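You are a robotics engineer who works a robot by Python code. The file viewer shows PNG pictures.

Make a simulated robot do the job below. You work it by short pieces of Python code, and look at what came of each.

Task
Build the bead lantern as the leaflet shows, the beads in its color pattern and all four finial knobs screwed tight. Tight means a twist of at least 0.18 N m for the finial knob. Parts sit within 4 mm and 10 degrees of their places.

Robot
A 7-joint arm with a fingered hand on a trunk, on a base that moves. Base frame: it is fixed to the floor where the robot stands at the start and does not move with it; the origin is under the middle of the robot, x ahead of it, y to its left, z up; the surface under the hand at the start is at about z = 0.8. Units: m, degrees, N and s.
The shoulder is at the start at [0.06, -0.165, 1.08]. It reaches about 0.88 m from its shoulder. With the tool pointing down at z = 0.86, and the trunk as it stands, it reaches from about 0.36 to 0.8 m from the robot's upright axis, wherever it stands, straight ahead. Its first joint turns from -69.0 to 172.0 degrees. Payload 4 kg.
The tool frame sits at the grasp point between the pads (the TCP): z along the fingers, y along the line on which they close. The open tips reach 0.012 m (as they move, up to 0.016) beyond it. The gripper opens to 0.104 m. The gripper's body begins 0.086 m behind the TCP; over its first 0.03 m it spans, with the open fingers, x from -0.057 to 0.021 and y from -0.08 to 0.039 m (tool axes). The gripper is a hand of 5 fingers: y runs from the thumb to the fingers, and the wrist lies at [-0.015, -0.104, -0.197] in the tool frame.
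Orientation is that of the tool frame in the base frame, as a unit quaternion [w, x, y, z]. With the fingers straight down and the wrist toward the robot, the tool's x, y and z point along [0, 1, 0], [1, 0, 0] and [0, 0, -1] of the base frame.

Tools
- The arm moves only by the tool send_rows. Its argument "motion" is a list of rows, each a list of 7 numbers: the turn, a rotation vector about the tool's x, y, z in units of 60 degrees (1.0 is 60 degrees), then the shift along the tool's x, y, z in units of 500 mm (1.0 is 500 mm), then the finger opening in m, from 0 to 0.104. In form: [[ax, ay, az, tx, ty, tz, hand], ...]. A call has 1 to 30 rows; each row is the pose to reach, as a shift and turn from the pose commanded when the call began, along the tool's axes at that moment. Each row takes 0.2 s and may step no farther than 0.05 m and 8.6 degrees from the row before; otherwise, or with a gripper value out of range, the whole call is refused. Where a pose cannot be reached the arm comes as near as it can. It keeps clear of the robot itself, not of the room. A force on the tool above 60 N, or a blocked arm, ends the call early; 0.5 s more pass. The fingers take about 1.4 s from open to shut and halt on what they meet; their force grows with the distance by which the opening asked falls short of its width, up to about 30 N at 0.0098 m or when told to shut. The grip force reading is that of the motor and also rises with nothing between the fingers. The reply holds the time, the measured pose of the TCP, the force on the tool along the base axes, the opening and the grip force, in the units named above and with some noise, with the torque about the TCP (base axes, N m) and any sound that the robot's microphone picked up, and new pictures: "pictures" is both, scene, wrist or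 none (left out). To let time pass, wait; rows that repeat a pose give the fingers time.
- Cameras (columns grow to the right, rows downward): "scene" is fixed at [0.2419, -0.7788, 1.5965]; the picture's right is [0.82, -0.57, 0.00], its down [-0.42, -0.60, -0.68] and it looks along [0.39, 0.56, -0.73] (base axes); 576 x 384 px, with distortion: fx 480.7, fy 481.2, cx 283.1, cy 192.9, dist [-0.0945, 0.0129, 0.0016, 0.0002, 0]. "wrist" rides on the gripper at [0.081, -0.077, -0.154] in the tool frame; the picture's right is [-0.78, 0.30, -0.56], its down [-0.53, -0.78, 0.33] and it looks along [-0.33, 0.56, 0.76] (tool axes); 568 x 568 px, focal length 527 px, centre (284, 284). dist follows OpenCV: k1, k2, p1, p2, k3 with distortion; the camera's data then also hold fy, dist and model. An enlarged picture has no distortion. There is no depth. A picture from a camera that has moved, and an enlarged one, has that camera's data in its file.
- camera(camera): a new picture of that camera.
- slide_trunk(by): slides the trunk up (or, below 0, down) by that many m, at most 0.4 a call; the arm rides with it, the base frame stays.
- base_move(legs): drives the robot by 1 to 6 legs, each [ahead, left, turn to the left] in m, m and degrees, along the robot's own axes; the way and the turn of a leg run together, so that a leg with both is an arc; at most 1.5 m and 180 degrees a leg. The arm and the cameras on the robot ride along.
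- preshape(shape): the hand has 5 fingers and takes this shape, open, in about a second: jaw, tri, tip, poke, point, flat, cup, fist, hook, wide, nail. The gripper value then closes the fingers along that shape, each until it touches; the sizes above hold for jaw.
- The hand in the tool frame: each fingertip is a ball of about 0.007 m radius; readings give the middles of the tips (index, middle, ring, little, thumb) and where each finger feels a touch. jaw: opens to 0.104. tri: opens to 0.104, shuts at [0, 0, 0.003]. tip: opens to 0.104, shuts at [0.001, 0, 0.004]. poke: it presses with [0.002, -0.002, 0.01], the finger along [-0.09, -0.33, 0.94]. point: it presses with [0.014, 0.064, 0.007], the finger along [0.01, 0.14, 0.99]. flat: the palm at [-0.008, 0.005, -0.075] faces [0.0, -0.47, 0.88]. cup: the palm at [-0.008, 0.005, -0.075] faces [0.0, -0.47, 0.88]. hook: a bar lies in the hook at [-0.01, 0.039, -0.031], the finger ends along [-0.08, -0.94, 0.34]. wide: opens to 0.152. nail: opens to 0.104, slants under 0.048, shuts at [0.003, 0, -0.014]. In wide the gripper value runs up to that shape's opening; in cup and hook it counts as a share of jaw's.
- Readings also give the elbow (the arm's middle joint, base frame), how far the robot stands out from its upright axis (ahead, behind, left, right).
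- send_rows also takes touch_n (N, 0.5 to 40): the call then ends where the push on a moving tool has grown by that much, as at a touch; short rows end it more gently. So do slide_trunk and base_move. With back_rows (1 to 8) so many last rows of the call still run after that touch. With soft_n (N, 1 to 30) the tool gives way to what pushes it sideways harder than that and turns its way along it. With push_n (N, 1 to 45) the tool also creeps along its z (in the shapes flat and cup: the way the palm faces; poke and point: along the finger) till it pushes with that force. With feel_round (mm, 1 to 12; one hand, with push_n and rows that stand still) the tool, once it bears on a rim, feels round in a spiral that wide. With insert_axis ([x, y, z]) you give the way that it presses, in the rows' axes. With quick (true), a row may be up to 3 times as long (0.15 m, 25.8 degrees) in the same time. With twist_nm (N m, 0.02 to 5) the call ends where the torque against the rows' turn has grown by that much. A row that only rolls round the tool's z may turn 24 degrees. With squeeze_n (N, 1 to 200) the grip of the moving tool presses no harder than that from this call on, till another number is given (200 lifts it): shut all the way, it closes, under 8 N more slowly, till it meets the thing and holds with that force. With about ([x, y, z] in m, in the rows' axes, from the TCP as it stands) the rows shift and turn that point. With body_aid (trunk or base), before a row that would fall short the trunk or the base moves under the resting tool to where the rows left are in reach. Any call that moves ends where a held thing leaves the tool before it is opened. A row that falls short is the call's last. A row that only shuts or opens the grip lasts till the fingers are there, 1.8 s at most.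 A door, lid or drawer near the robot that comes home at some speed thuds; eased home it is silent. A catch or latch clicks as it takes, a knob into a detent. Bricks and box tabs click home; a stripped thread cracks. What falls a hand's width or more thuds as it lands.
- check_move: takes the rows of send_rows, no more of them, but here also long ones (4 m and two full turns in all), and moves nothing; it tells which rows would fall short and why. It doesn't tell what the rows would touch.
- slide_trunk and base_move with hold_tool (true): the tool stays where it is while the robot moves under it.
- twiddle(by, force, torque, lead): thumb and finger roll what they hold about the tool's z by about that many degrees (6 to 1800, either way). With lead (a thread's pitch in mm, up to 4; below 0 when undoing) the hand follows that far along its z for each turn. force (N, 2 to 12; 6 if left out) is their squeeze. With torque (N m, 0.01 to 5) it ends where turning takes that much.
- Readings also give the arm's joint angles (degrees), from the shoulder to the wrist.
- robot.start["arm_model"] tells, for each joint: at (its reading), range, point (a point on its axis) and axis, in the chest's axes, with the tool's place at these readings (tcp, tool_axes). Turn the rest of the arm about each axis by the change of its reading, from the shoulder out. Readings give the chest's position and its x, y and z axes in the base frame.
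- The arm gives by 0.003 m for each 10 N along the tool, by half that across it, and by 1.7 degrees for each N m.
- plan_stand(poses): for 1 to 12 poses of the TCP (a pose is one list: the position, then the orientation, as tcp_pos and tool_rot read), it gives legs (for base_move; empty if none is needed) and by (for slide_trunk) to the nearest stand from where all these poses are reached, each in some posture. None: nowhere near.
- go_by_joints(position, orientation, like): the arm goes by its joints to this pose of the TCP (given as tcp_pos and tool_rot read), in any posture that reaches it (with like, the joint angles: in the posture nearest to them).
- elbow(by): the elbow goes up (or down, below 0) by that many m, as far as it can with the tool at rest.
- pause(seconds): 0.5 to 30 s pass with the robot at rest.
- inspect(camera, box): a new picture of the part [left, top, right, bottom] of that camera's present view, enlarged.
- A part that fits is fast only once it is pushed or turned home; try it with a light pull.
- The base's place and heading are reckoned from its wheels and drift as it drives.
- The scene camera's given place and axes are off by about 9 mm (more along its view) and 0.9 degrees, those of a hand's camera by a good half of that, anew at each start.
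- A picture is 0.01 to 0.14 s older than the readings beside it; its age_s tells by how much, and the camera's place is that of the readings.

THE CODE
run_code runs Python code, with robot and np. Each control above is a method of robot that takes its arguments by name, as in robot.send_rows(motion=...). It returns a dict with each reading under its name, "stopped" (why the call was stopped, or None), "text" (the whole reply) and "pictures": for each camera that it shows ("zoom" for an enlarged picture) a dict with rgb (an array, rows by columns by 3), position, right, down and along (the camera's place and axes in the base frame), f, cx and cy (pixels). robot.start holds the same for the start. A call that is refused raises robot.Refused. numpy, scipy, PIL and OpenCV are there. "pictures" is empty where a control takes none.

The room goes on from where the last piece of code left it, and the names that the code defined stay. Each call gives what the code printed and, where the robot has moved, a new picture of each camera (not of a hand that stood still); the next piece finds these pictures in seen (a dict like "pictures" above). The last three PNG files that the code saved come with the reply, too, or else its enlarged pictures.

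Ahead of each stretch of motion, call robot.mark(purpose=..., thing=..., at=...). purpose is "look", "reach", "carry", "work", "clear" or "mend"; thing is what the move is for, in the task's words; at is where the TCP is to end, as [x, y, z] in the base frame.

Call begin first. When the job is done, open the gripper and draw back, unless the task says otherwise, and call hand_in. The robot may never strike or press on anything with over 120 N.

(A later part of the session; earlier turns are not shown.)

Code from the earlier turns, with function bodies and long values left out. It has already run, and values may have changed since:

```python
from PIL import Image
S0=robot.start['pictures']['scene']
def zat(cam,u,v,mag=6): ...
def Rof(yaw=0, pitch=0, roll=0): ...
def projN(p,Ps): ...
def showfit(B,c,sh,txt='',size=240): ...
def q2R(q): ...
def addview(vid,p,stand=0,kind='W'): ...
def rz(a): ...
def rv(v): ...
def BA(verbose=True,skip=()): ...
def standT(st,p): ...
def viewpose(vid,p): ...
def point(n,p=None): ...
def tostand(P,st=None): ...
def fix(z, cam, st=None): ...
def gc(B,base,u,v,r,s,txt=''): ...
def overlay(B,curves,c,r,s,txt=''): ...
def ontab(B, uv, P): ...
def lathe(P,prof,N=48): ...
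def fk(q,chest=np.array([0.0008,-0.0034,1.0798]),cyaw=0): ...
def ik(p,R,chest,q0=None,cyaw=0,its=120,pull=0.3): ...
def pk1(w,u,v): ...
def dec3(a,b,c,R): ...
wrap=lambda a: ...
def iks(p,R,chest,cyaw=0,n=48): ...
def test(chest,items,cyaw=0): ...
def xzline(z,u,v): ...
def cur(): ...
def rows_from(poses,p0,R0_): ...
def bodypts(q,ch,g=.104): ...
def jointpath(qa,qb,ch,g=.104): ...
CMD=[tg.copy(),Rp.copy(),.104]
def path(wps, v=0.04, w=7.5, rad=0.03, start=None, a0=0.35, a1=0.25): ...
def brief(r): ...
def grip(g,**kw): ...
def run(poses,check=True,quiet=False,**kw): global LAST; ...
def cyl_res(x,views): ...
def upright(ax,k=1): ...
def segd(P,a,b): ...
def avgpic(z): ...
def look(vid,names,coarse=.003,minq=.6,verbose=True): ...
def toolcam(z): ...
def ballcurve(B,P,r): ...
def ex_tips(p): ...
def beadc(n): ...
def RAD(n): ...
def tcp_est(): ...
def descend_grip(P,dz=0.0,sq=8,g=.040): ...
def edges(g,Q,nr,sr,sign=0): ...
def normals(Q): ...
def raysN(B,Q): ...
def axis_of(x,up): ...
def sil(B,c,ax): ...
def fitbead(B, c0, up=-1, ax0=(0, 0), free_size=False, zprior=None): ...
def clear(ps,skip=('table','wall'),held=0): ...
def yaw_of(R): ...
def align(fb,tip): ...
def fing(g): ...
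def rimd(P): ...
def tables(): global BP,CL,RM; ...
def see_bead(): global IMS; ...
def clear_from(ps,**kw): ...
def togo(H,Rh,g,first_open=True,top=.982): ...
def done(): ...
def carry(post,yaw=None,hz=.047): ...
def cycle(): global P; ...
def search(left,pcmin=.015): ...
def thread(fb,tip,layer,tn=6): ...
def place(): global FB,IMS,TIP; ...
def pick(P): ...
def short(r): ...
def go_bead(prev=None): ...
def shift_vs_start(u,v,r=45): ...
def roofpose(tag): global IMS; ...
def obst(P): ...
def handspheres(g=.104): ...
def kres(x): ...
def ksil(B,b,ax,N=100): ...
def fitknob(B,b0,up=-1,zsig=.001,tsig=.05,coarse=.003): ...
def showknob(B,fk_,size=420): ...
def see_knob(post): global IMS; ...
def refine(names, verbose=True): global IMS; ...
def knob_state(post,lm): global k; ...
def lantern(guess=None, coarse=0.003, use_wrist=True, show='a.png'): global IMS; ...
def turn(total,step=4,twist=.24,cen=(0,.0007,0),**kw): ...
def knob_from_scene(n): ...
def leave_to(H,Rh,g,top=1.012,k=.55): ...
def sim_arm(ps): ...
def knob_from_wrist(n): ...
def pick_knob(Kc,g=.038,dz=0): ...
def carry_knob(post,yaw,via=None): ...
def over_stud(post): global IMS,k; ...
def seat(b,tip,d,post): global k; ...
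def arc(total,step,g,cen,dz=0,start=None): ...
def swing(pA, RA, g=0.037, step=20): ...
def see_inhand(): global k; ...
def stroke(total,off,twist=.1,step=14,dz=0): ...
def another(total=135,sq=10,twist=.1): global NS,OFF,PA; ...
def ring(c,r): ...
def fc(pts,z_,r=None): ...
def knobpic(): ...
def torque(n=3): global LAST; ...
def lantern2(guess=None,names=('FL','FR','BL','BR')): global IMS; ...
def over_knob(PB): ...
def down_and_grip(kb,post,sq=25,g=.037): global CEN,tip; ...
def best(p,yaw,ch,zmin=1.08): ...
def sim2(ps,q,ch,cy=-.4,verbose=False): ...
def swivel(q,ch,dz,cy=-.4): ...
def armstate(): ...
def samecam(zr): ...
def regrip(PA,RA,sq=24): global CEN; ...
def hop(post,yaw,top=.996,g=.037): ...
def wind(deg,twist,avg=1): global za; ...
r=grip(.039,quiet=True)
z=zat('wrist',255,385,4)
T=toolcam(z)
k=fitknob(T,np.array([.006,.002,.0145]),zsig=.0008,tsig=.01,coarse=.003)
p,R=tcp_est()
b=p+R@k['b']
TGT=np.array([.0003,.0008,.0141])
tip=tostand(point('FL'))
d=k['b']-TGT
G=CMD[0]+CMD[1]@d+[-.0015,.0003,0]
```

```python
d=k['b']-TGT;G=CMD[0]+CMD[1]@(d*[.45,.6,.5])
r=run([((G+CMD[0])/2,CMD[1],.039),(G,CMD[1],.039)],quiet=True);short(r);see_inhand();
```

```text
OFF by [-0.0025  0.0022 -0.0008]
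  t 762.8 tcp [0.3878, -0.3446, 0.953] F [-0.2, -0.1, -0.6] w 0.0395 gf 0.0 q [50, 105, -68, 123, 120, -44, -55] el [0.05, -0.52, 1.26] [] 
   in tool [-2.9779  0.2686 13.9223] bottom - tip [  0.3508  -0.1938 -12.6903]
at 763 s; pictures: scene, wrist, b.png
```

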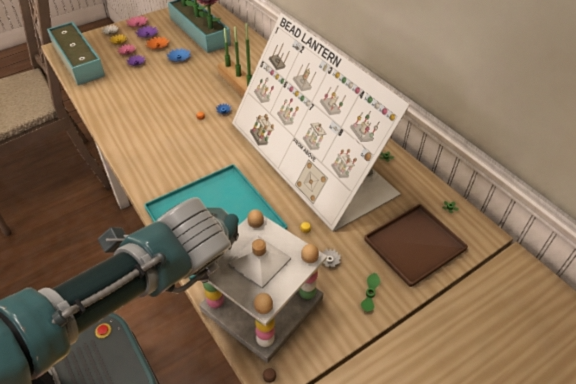

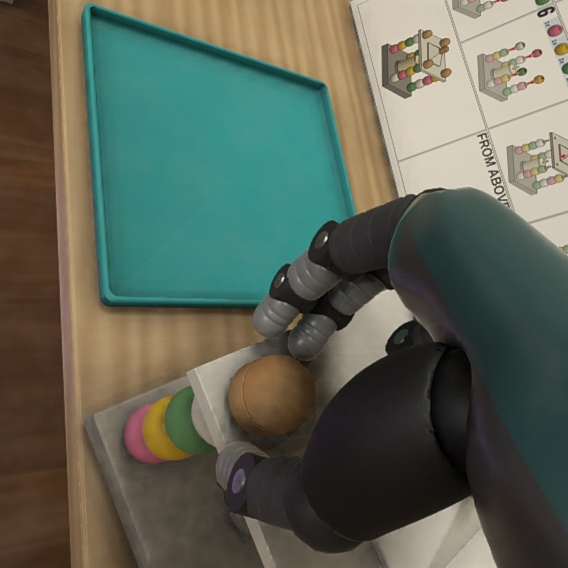

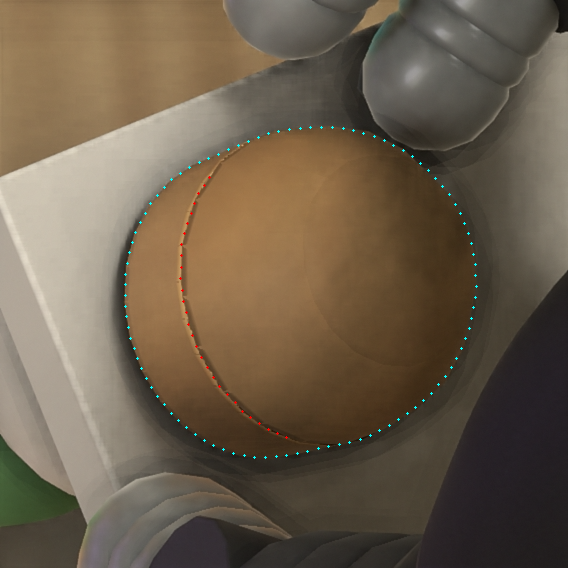

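```python
TGT=np.array([.0004,.0009,.0141])
PB,ps=hop('BR',20,top=1.022)
for q in ps:print(q[0],round(yaw_of(q[1])),q[2])
sv=list(CMD);CMD[:]=list(ps[3]);c=clear(ps[4:]);CMD[:]=sv;assert c['handle']>.012
robot.mark(purpose='reach',thing='finial knob',at=(PB+[0,0,.014]).tolist())
r=run(ps[1:]);short(r);assert not r['stopped']
kb=over_knob(PB);assert kb['inl'][0]>.7
r=down_and_grip(kb,'BR');za=knobpic();F=np.array(r['ft_force'])
```

```text
11 {'posts': 0.029, 'stack': 0.045, 'roof': 0.035, 'handle': 0.021, 'knobs': 0.016} {'posts': 0.013, 'stack': 0.013, 'roof': 0.002, 'handle': 0.008, 'knobs': 0.002} ({}, 'margin', 20, [48.0, 76.0, -52.0, 114.0, 44.0, -87.0, 85.0], [0.18, -0.52, 1.15])
[ 0.3903 -0.3468  0.9538] 57 0.037
[ 0.3903 -0.3468  0.9659] 56 0.037
[ 0.3903 -0.3468  0.9902] 55 0.037
[ 0.3966 -0.3502  1.0209] 52 0.037
[ 0.4267 -0.3663  1.0223] 45 0.037
[ 0.4573 -0.3827  1.0225] 38 0.037
[ 0.4878 -0.3991  1.0227] 31 0.037
[ 0.5184 -0.4155  1.0229] 25 0.037
[ 0.5344 -0.4241  1.013 ] 21 0.037
[ 0.5344 -0.4241  0.9957] 20 0.037
[ 0.5344 -0.4241  0.987 ] 20 0.037
OFF by [-0.002  0.002 -0.001]
t 765.2 tcp [0.5324, -0.4221, 0.986] F [0.6, -0.4, -0.5] M [0.03, -0.01, 0.0] w 0.0374 gf 0.1 q [46.7, 88.8, -49.6, 103.5, 93.1, -50.9, -8.1] stopped: None
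    joints allow a turn about the tool's z of: [170.0, -160.0]
  t 765.2 tcp [0.5324, -0.4221, 0.986] F [0.6, -0.4, -0.5] w 0.0374 gf 0.1 q [47, 89, -50, 104, 93, -51, -8] el [0.12, -0.53, 1.2] [] 
[ 0.534  -0.4242  0.9391] [-1.1447 -0.7706 -0.8559] (0.91, 1.0)
OFF by [-0.0024  0.0013  0.0011]
  t 767.1 tcp [0.5319, -0.4252, 0.9551] F [0.0, 0.0, 0.0] w 0.0374 gf 0.1 q [44, 89, -52, 102, 93, -46, -10] el [0.12, -0.52, 1.2] [] 
   in tool [-0.2095  2.8396 14.882 ] bottom - tip [ -0.0479  -1.6487 -11.7934]
OFF by [-0.0027 -0.0006 -0.    ]
  t 768.3 tcp [0.5335, -0.427, 0.9535] F [1.0, 0.5, 0.0] w 0.0251 gf 25.1 q [44, 88, -52, 102, 92, -46, -10] el [0.13, -0.52, 1.19] ['touch: [[0.0073, 0.014, 0.0032], [-0.0055, 0.0132, 0.0032], -, -, [0.0005, -0.0124, 0.001]]'] 
[0.05, -0.03, -0.01] [[0.0078, 0.0176, 0.0029], [-0.0092, 0.0172, 0.0027], [-0.0253, -0.0069, -0.0575], [-0.0365, -0.0084, -0.0642], [0.0, -0.0174, 0.002]]
   in tool [ 0.7411  1.5323 13.4724] bottom - tip [  0.0361  -1.7132 -11.7846]
at 768 s; pictures: scene, wrist, a.png, b.png
```

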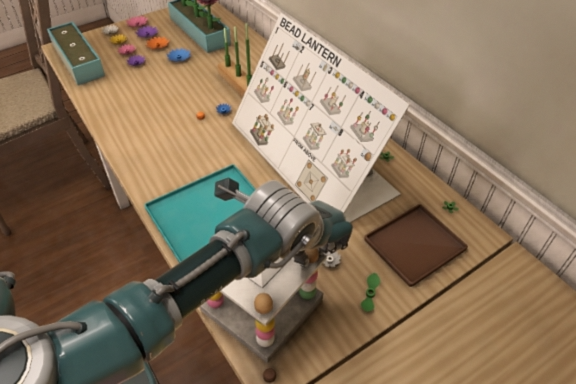

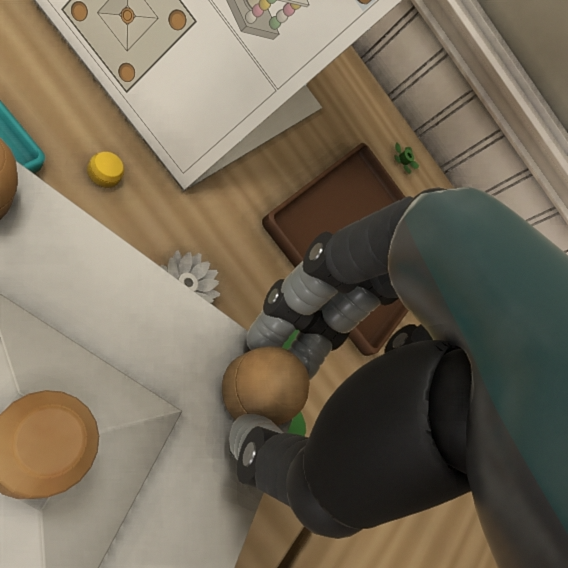

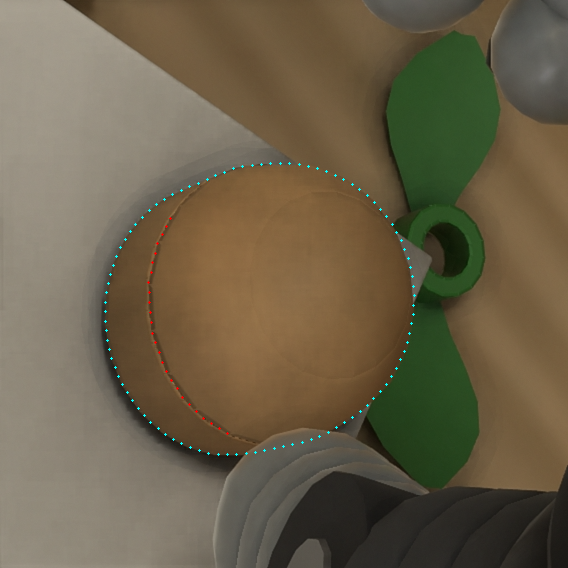

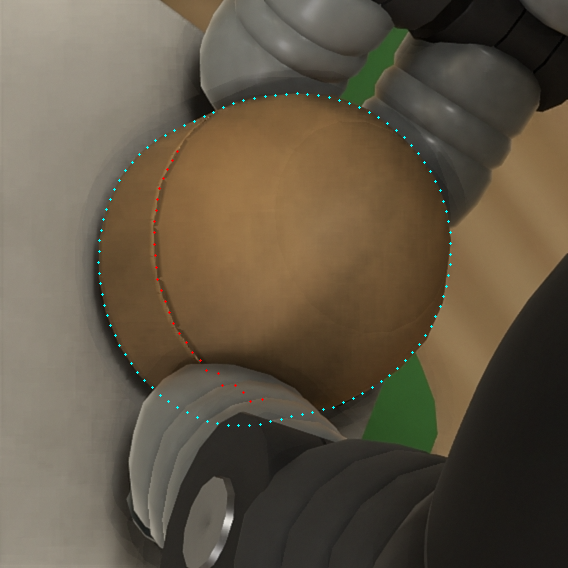

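```python
robot.mark(purpose='work',thing='finial knob',at=CMD[0].tolist())
def wind(deg,twist,avg=1,off=(0,0,0)):
    global za
    r=run(stroke(deg,CMD[1]@np.array(off,float),step=4),twist_nm=twist);print(r['moment'],yaw_of(q2R(r['tool_rot'])),r['fingertips'])
    zb=knobpic();Image.fromarray(np.hstack([za,zb])).save('a.png');za=zb
    if r['fingertips'][4][0]>.004 or r['fingertips'][1][1]<.0115 or r['stopped']:
        grip(.037);print('opened');return r
    if avg:torque(avg)
    return r
r=wind(21,.32)
```

```text
OFF by [-0.0033  0.0011 -0.0016]
t 770.3 tcp [0.5325, -0.4248, 0.9519] F [-2.1, 1.2, 0.5] M [0.06, -0.08, 0.25] w 0.0196 gf 24.8 q [43.0, 88.8, -51.9, 109.4, 69.6, -48.0, 28.0] stopped: None
    touch: [[0.0057, 0.0132, 0.0037], [-0.0071, 0.0117, 0.0029], -, -, [-0.0032, -0.0134, 0.0008]]
    joints allow a turn about the tool's z of: [150.0, -180.0]
[0.06, -0.08, 0.25] -0.6482614271837867 [[0.0094, 0.0166, 0.0032], [-0.0101, 0.0165, 0.0037], [-0.0248, -0.0051, -0.066], [-0.0369, -0.0042, -0.0709], [-0.0036, -0.017, 0.0021]]
Mz [0.25, 0.24] mean 0.245 F [-1.28, -0.07, 0.23]
at 771 s; pictures: scene, wrist, a.png
```

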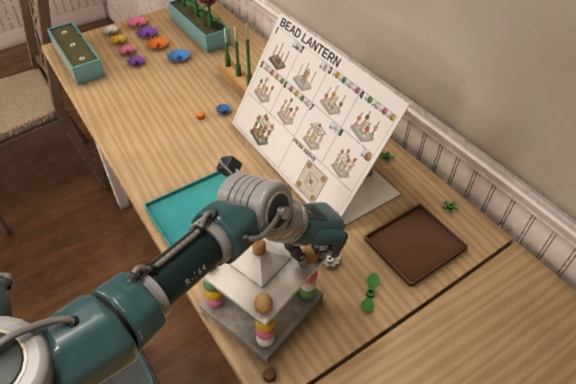

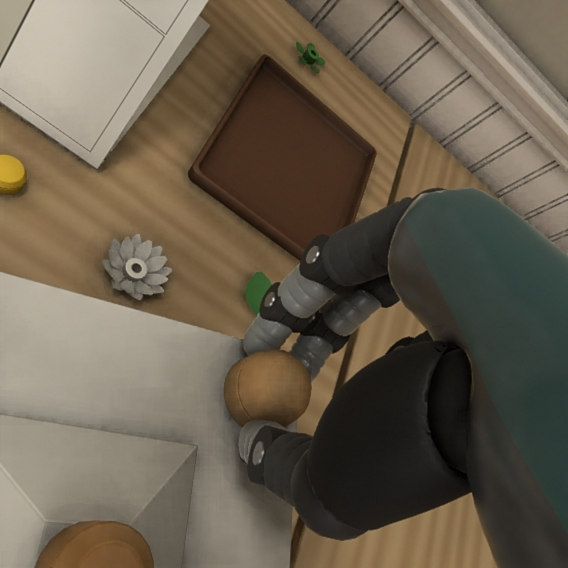

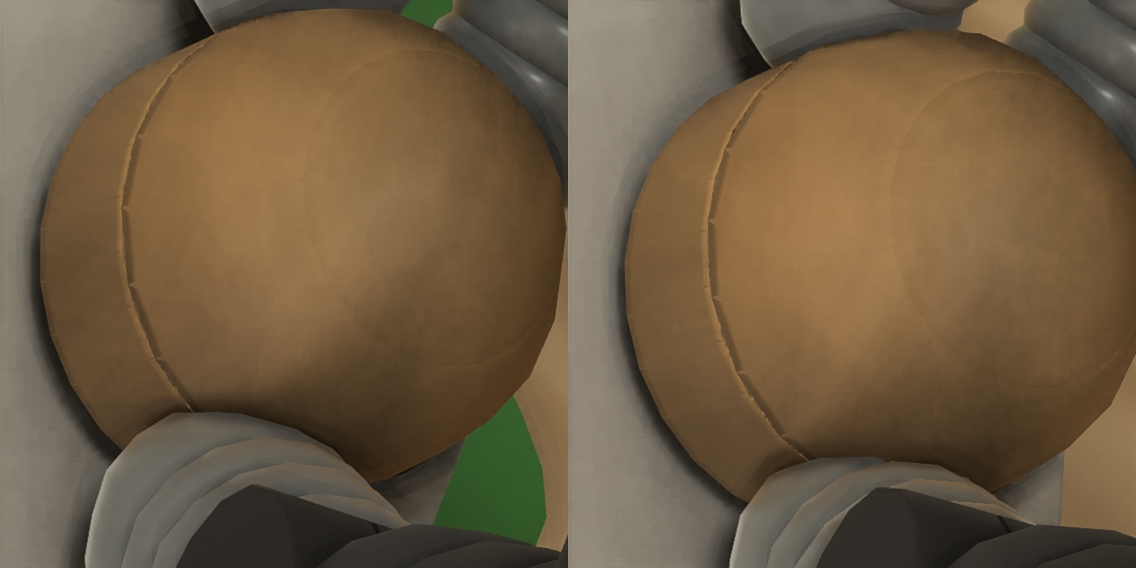

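```python
PB,ps=hop('BL',10,top=1.003)
sv=list(CMD);CMD[:]=list(ps[3]);c=clear(ps[4:]);CMD[:]=sv;assert c['handle']>.012
robot.mark(purpose='reach',thing='finial knob',at=(PB+[0,0,.014]).tolist())
r=run(ps);short(r);assert not r['stopped']
kb=over_knob(PB);assert kb['inl'][0]>.7
r=down_and_grip(kb,'BL');za=knobpic();F=np.array(r['ft_force'])
assert np.hypot(*F[:2])<3.5 and abs(k['b'][0]-.0005)<.0012 and -.0002<k['b'][1]<.0025
robot.mark(purpose='work',thing='finial knob',at=CMD[0].tolist())
r=wind(20,.32)
```

```text
9 {'posts': 0.029, 'stack': 0.045, 'roof': 0.035, 'handle': 0.016, 'knobs': 0.016} {'posts': 0.013, 'stack': 0.013, 'roof': 0.002, 'handle': 0.014, 'knobs': 0.001} ({}, 'margin', 0, [49.0, 60.0, -51.0, 124.0, 38.0, -115.0, 105.0], [0.25, -0.48, 1.09])
OFF by [-0.0019  0.0015 -0.0025]
t 773.8 tcp [0.4992, -0.3113, 0.9845] F [-0.4, -0.3, -0.1] M [-0.02, 0.01, 0.02] w 0.0363 gf 0.1 q [44.8, 86.4, -47.8, 126.3, 66.0, -57.6, 34.7] stopped: None
    joints allow a turn about the tool's z of: [130.0, -200.0]
  t 773.8 tcp [0.4992, -0.3113, 0.9845] F [-0.4, -0.3, -0.1] w 0.0363 gf 0.1 q [45, 86, -48, 126, 66, -58, 35] el [0.14, -0.52, 1.19] [] 
[ 0.5019 -0.3129  0.9387] [-0.0424 -0.7027 -1.3229] (0.96, 1.0)
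OFF by [-0.0018  0.0024 -0.0014]
  t 775.6 tcp [0.5003, -0.3119, 0.9524] F [-0.2, 0.2, -0.2] w 0.0363 gf 0.1 q [41, 86, -50, 125, 61, -53, 36] el [0.13, -0.52, 1.18] [] 
   in tool [-1.1466  0.9492 13.7355] bottom - tip [  0.0535  -1.0055 -12.3892]
OFF by [-0.0024  0.0013 -0.0019]
  t 777.2 tcp [0.5, -0.3144, 0.9521] F [0.7, -0.6, 0.6] w 0.0204 gf 20.2 q [41, 86, -50, 125, 61, -53, 36] el [0.13, -0.52, 1.19] ['touch: [[0.0073, 0.0138, 0.0038], [-0.0058, 0.013, 0.0036], -, -, [0.0013, -0.0124, 0.0015]]'] 
[0.05, -0.03, 0.01] [[0.0087, 0.0178, 0.0046], [-0.0083, 0.0172, 0.0034], [-0.025, -0.0069, -0.0614], [-0.036, -0.0071, -0.0674], [-0.0012, -0.0175, 0.0023]]
   in tool [ 0.3531  1.4583 13.787 ] bottom - tip [  0.0148  -0.5985 -13.0711]
OFF by [-0.0028  0.0027 -0.0013]
t 779.0 tcp [0.4994, -0.3125, 0.9527] F [0.5, 0.8, -0.3] M [0.04, -0.03, 0.18] w 0.0177 gf 24.6 q [47.2, 82.2, -55.4, 129.4, 48.4, -67.5, 62.7] stopped: None
    touch: [[0.0084, 0.0133, 0.0046], [-0.005, 0.0132, 0.0041], -, -, [-0.0039, -0.0118, 0.0025]]
    joints allow a turn about the tool's z of: [110.0, -220.0]
[0.04, -0.03, 0.18] -10.139619814455177 [[0.0102, 0.0158, 0.0038], [-0.0083, 0.0172, 0.0034], [-0.0249, -0.0034, -0.0652], [-0.0379, -0.0059, -0.0704], [-0.0044, -0.0171, 0.0023]]
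Mz [0.18, 0.22] mean 0.200 F [1.22, 0.49, -0.15]
at 780 s; pictures: scene, wrist, b.png, a.png
```

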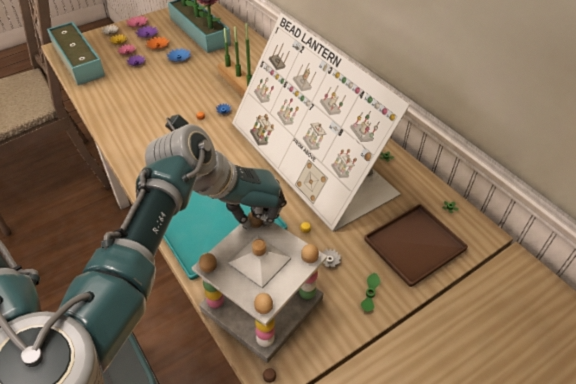

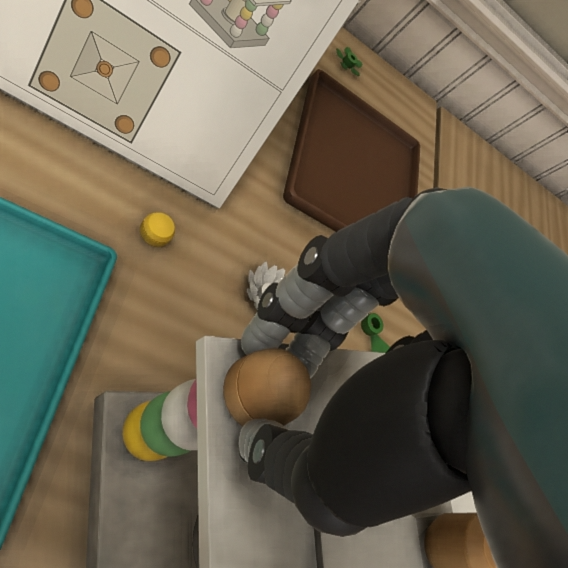

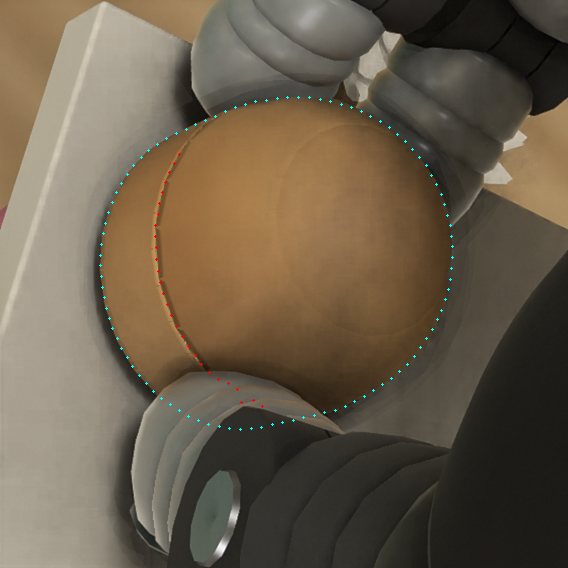

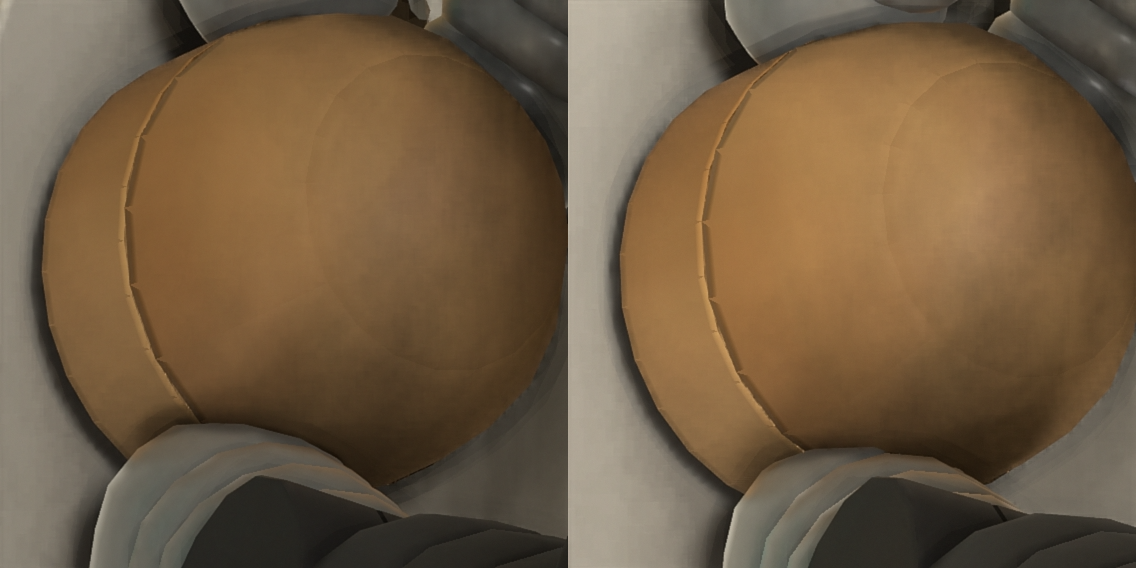

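```python
see_inhand();CEN=np.r_[k['b'][:2],0]
r=wind(6,.15)
```

```text
in tool [-0.2982  1.3483 13.832 ] bottom - tip [ -0.4099  -0.5876 -12.3654]
OFF by [-0.0029  0.0026 -0.0013]
t 780.4 tcp [0.4994, -0.3125, 0.9527] F [-1.6, -1.3, -0.5] M [0.02, -0.05, 0.34] w 0.0174 gf 24.9 q [47.3, 80.2, -55.1, 129.7, 46.3, -72.7, 68.1] stopped: None
    touch: [[0.0072, 0.0124, 0.0036], [-0.0073, 0.0134, 0.0044], -, -, [-0.0014, -0.0128, 0.0013]]
    joints allow a turn about the tool's z of: [100.0, -230.0]
[0.02, -0.05, 0.34] -15.365824387182693 [[0.0102, 0.0158, 0.0038], [-0.0083, 0.0172, 0.0034], [-0.0249, -0.0034, -0.0652], [-0.0379, -0.0059, -0.0704], [-0.002, -0.0169, 0.0019]]
Mz [0.34, 0.34] mean 0.340 F [-1.01, -0.59, -0.03]
at 781 s; pictures: scene, wrist, b.png, a.png
```

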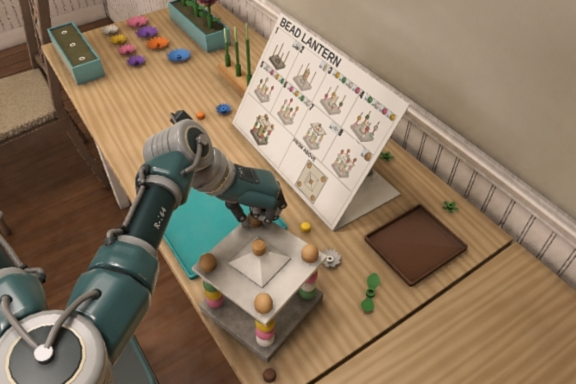

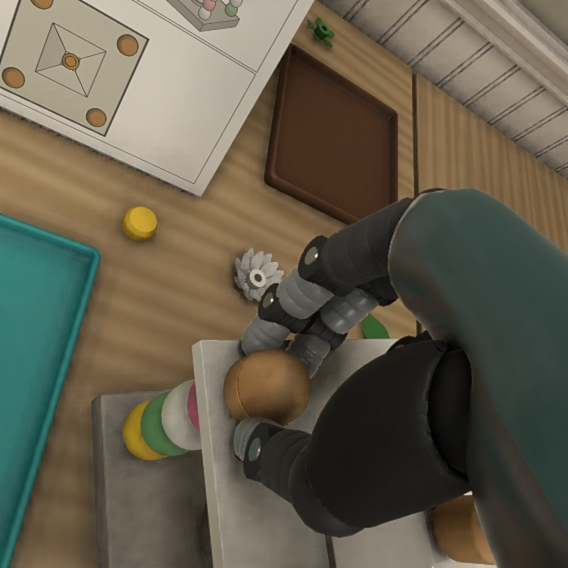

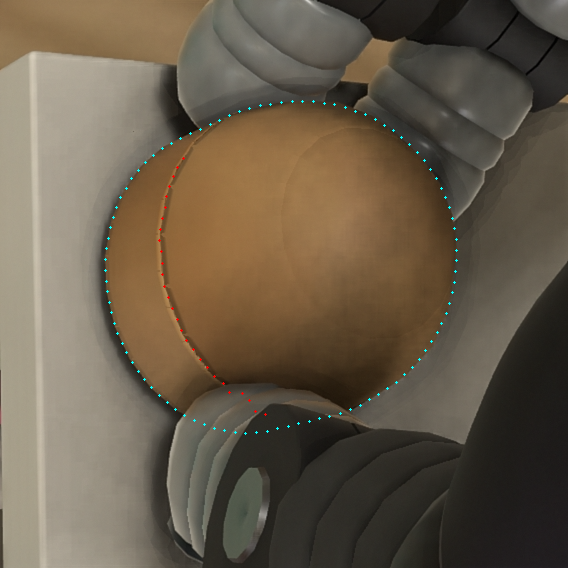

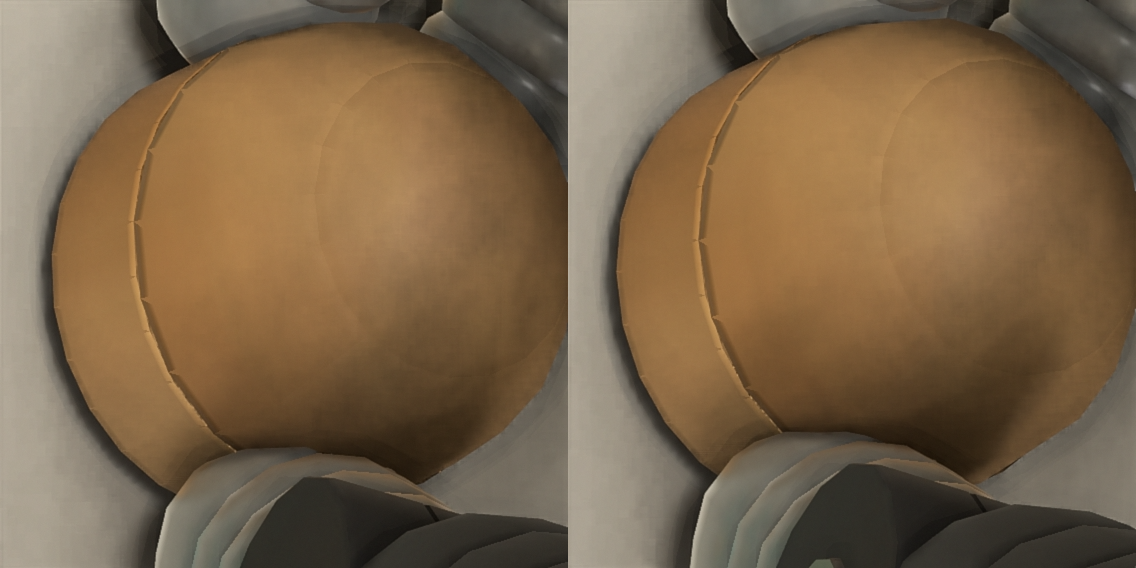

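```python
p,R=CMD[0].copy(),CMD[1];E=np.array([.49,-.21,1.10])
ps=[(p,R,.037)]+path([(np.r_[p[:2],1.01],R,.04),(E,Rof(20),.09)],v=.045,rad=[.025],start=(p,R,.037))
sv=list(CMD);CMD[:]=list(ps[2]);c=clear(ps[3:]);CMD[:]=sv;print({a:b for a,b in c.items() if b<.08},sim_arm(ps))
robot.mark(purpose='clear',thing='finial knob',at=E.tolist())
r=run(ps);short(r)
lantern2()
z=zat('scene',262,280,2.4);Image.fromarray(z['rgb']).save('a.png')
Image.fromarray(np.vstack([S0['rgb'],robot.camera(camera='scene')['pictures']['scene']['rgb']])).save('b.png')
```

```text
{'posts': 0.047, 'stack': 0.064, 'roof': 0.054, 'handle': 0.059, 'knobs': 0.034} ({}, 'margin', 13, [67.0, 68.0, -44.0, 129.0, 77.0, -85.0, 37.0], [0.24, -0.5, 1.16])
t 784.8 tcp [0.4897, -0.2088, 1.0986] F [-0.7, -0.1, 0.3] M [0.0, 0.0, -0.01] w 0.0913 gf 0.1 q [66.4, 67.8, -42.9, 130.1, 76.7, -85.5, 36.0] stopped: None
    joints allow a turn about the tool's z of: [150.0, -200.0]
  t 784.8 tcp [0.4897, -0.2088, 1.0986] F [-0.7, -0.1, 0.3] w 0.0913 gf 0.1 q [66, 68, -43, 130, 77, -86, 36] el [0.23, -0.49, 1.16] [] 
  FL [-0.09  0.07 -0.  ] (0.67, 0.967741935483871)
  FR [-0.1  -0.08 -0.  ] (0.8, 1.0)
  BL [ 0.03  0.11 -0.  ] (0.6, 0.9696969696969697)
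  BR [ 0.01 -0.01 -0.  ] (0.59, 0.967741935483871)
lantern moved mm [-9.7382  2.1487] deg 16.79 [ 0.1 -0.2 -0.   0.2]
at 785 s; pictures: scene, wrist, c.png, a.png, b.png
```

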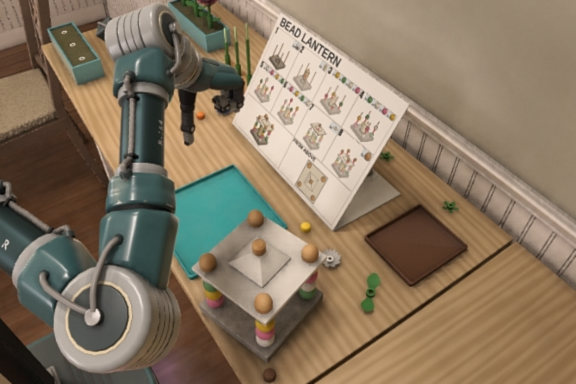

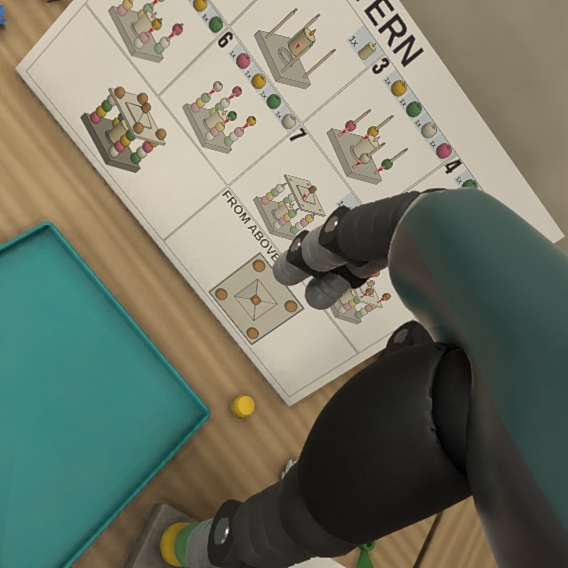

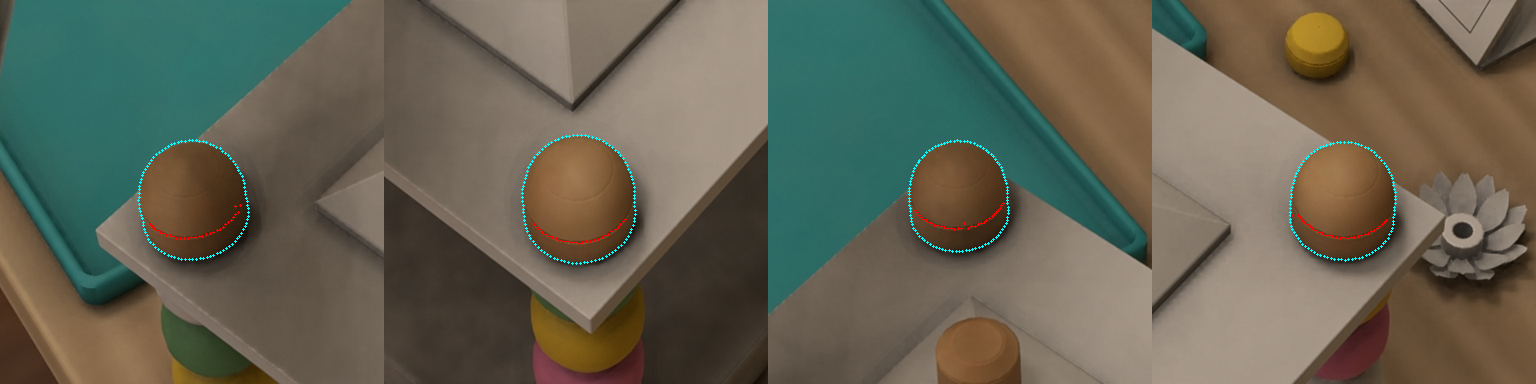

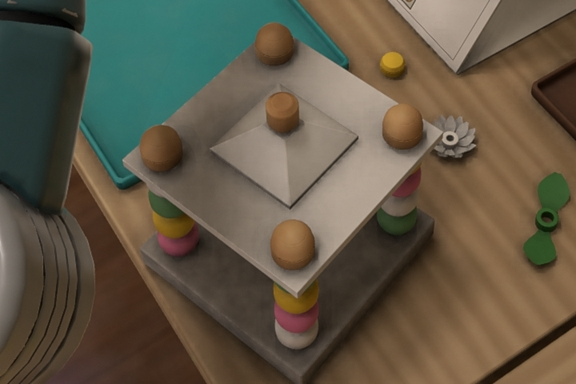

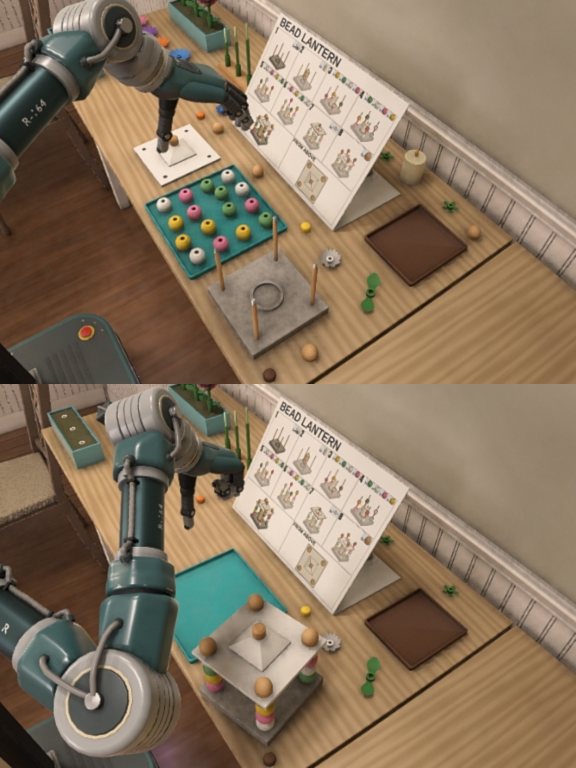

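Request:
hand_in()

```text
Handed in.
```

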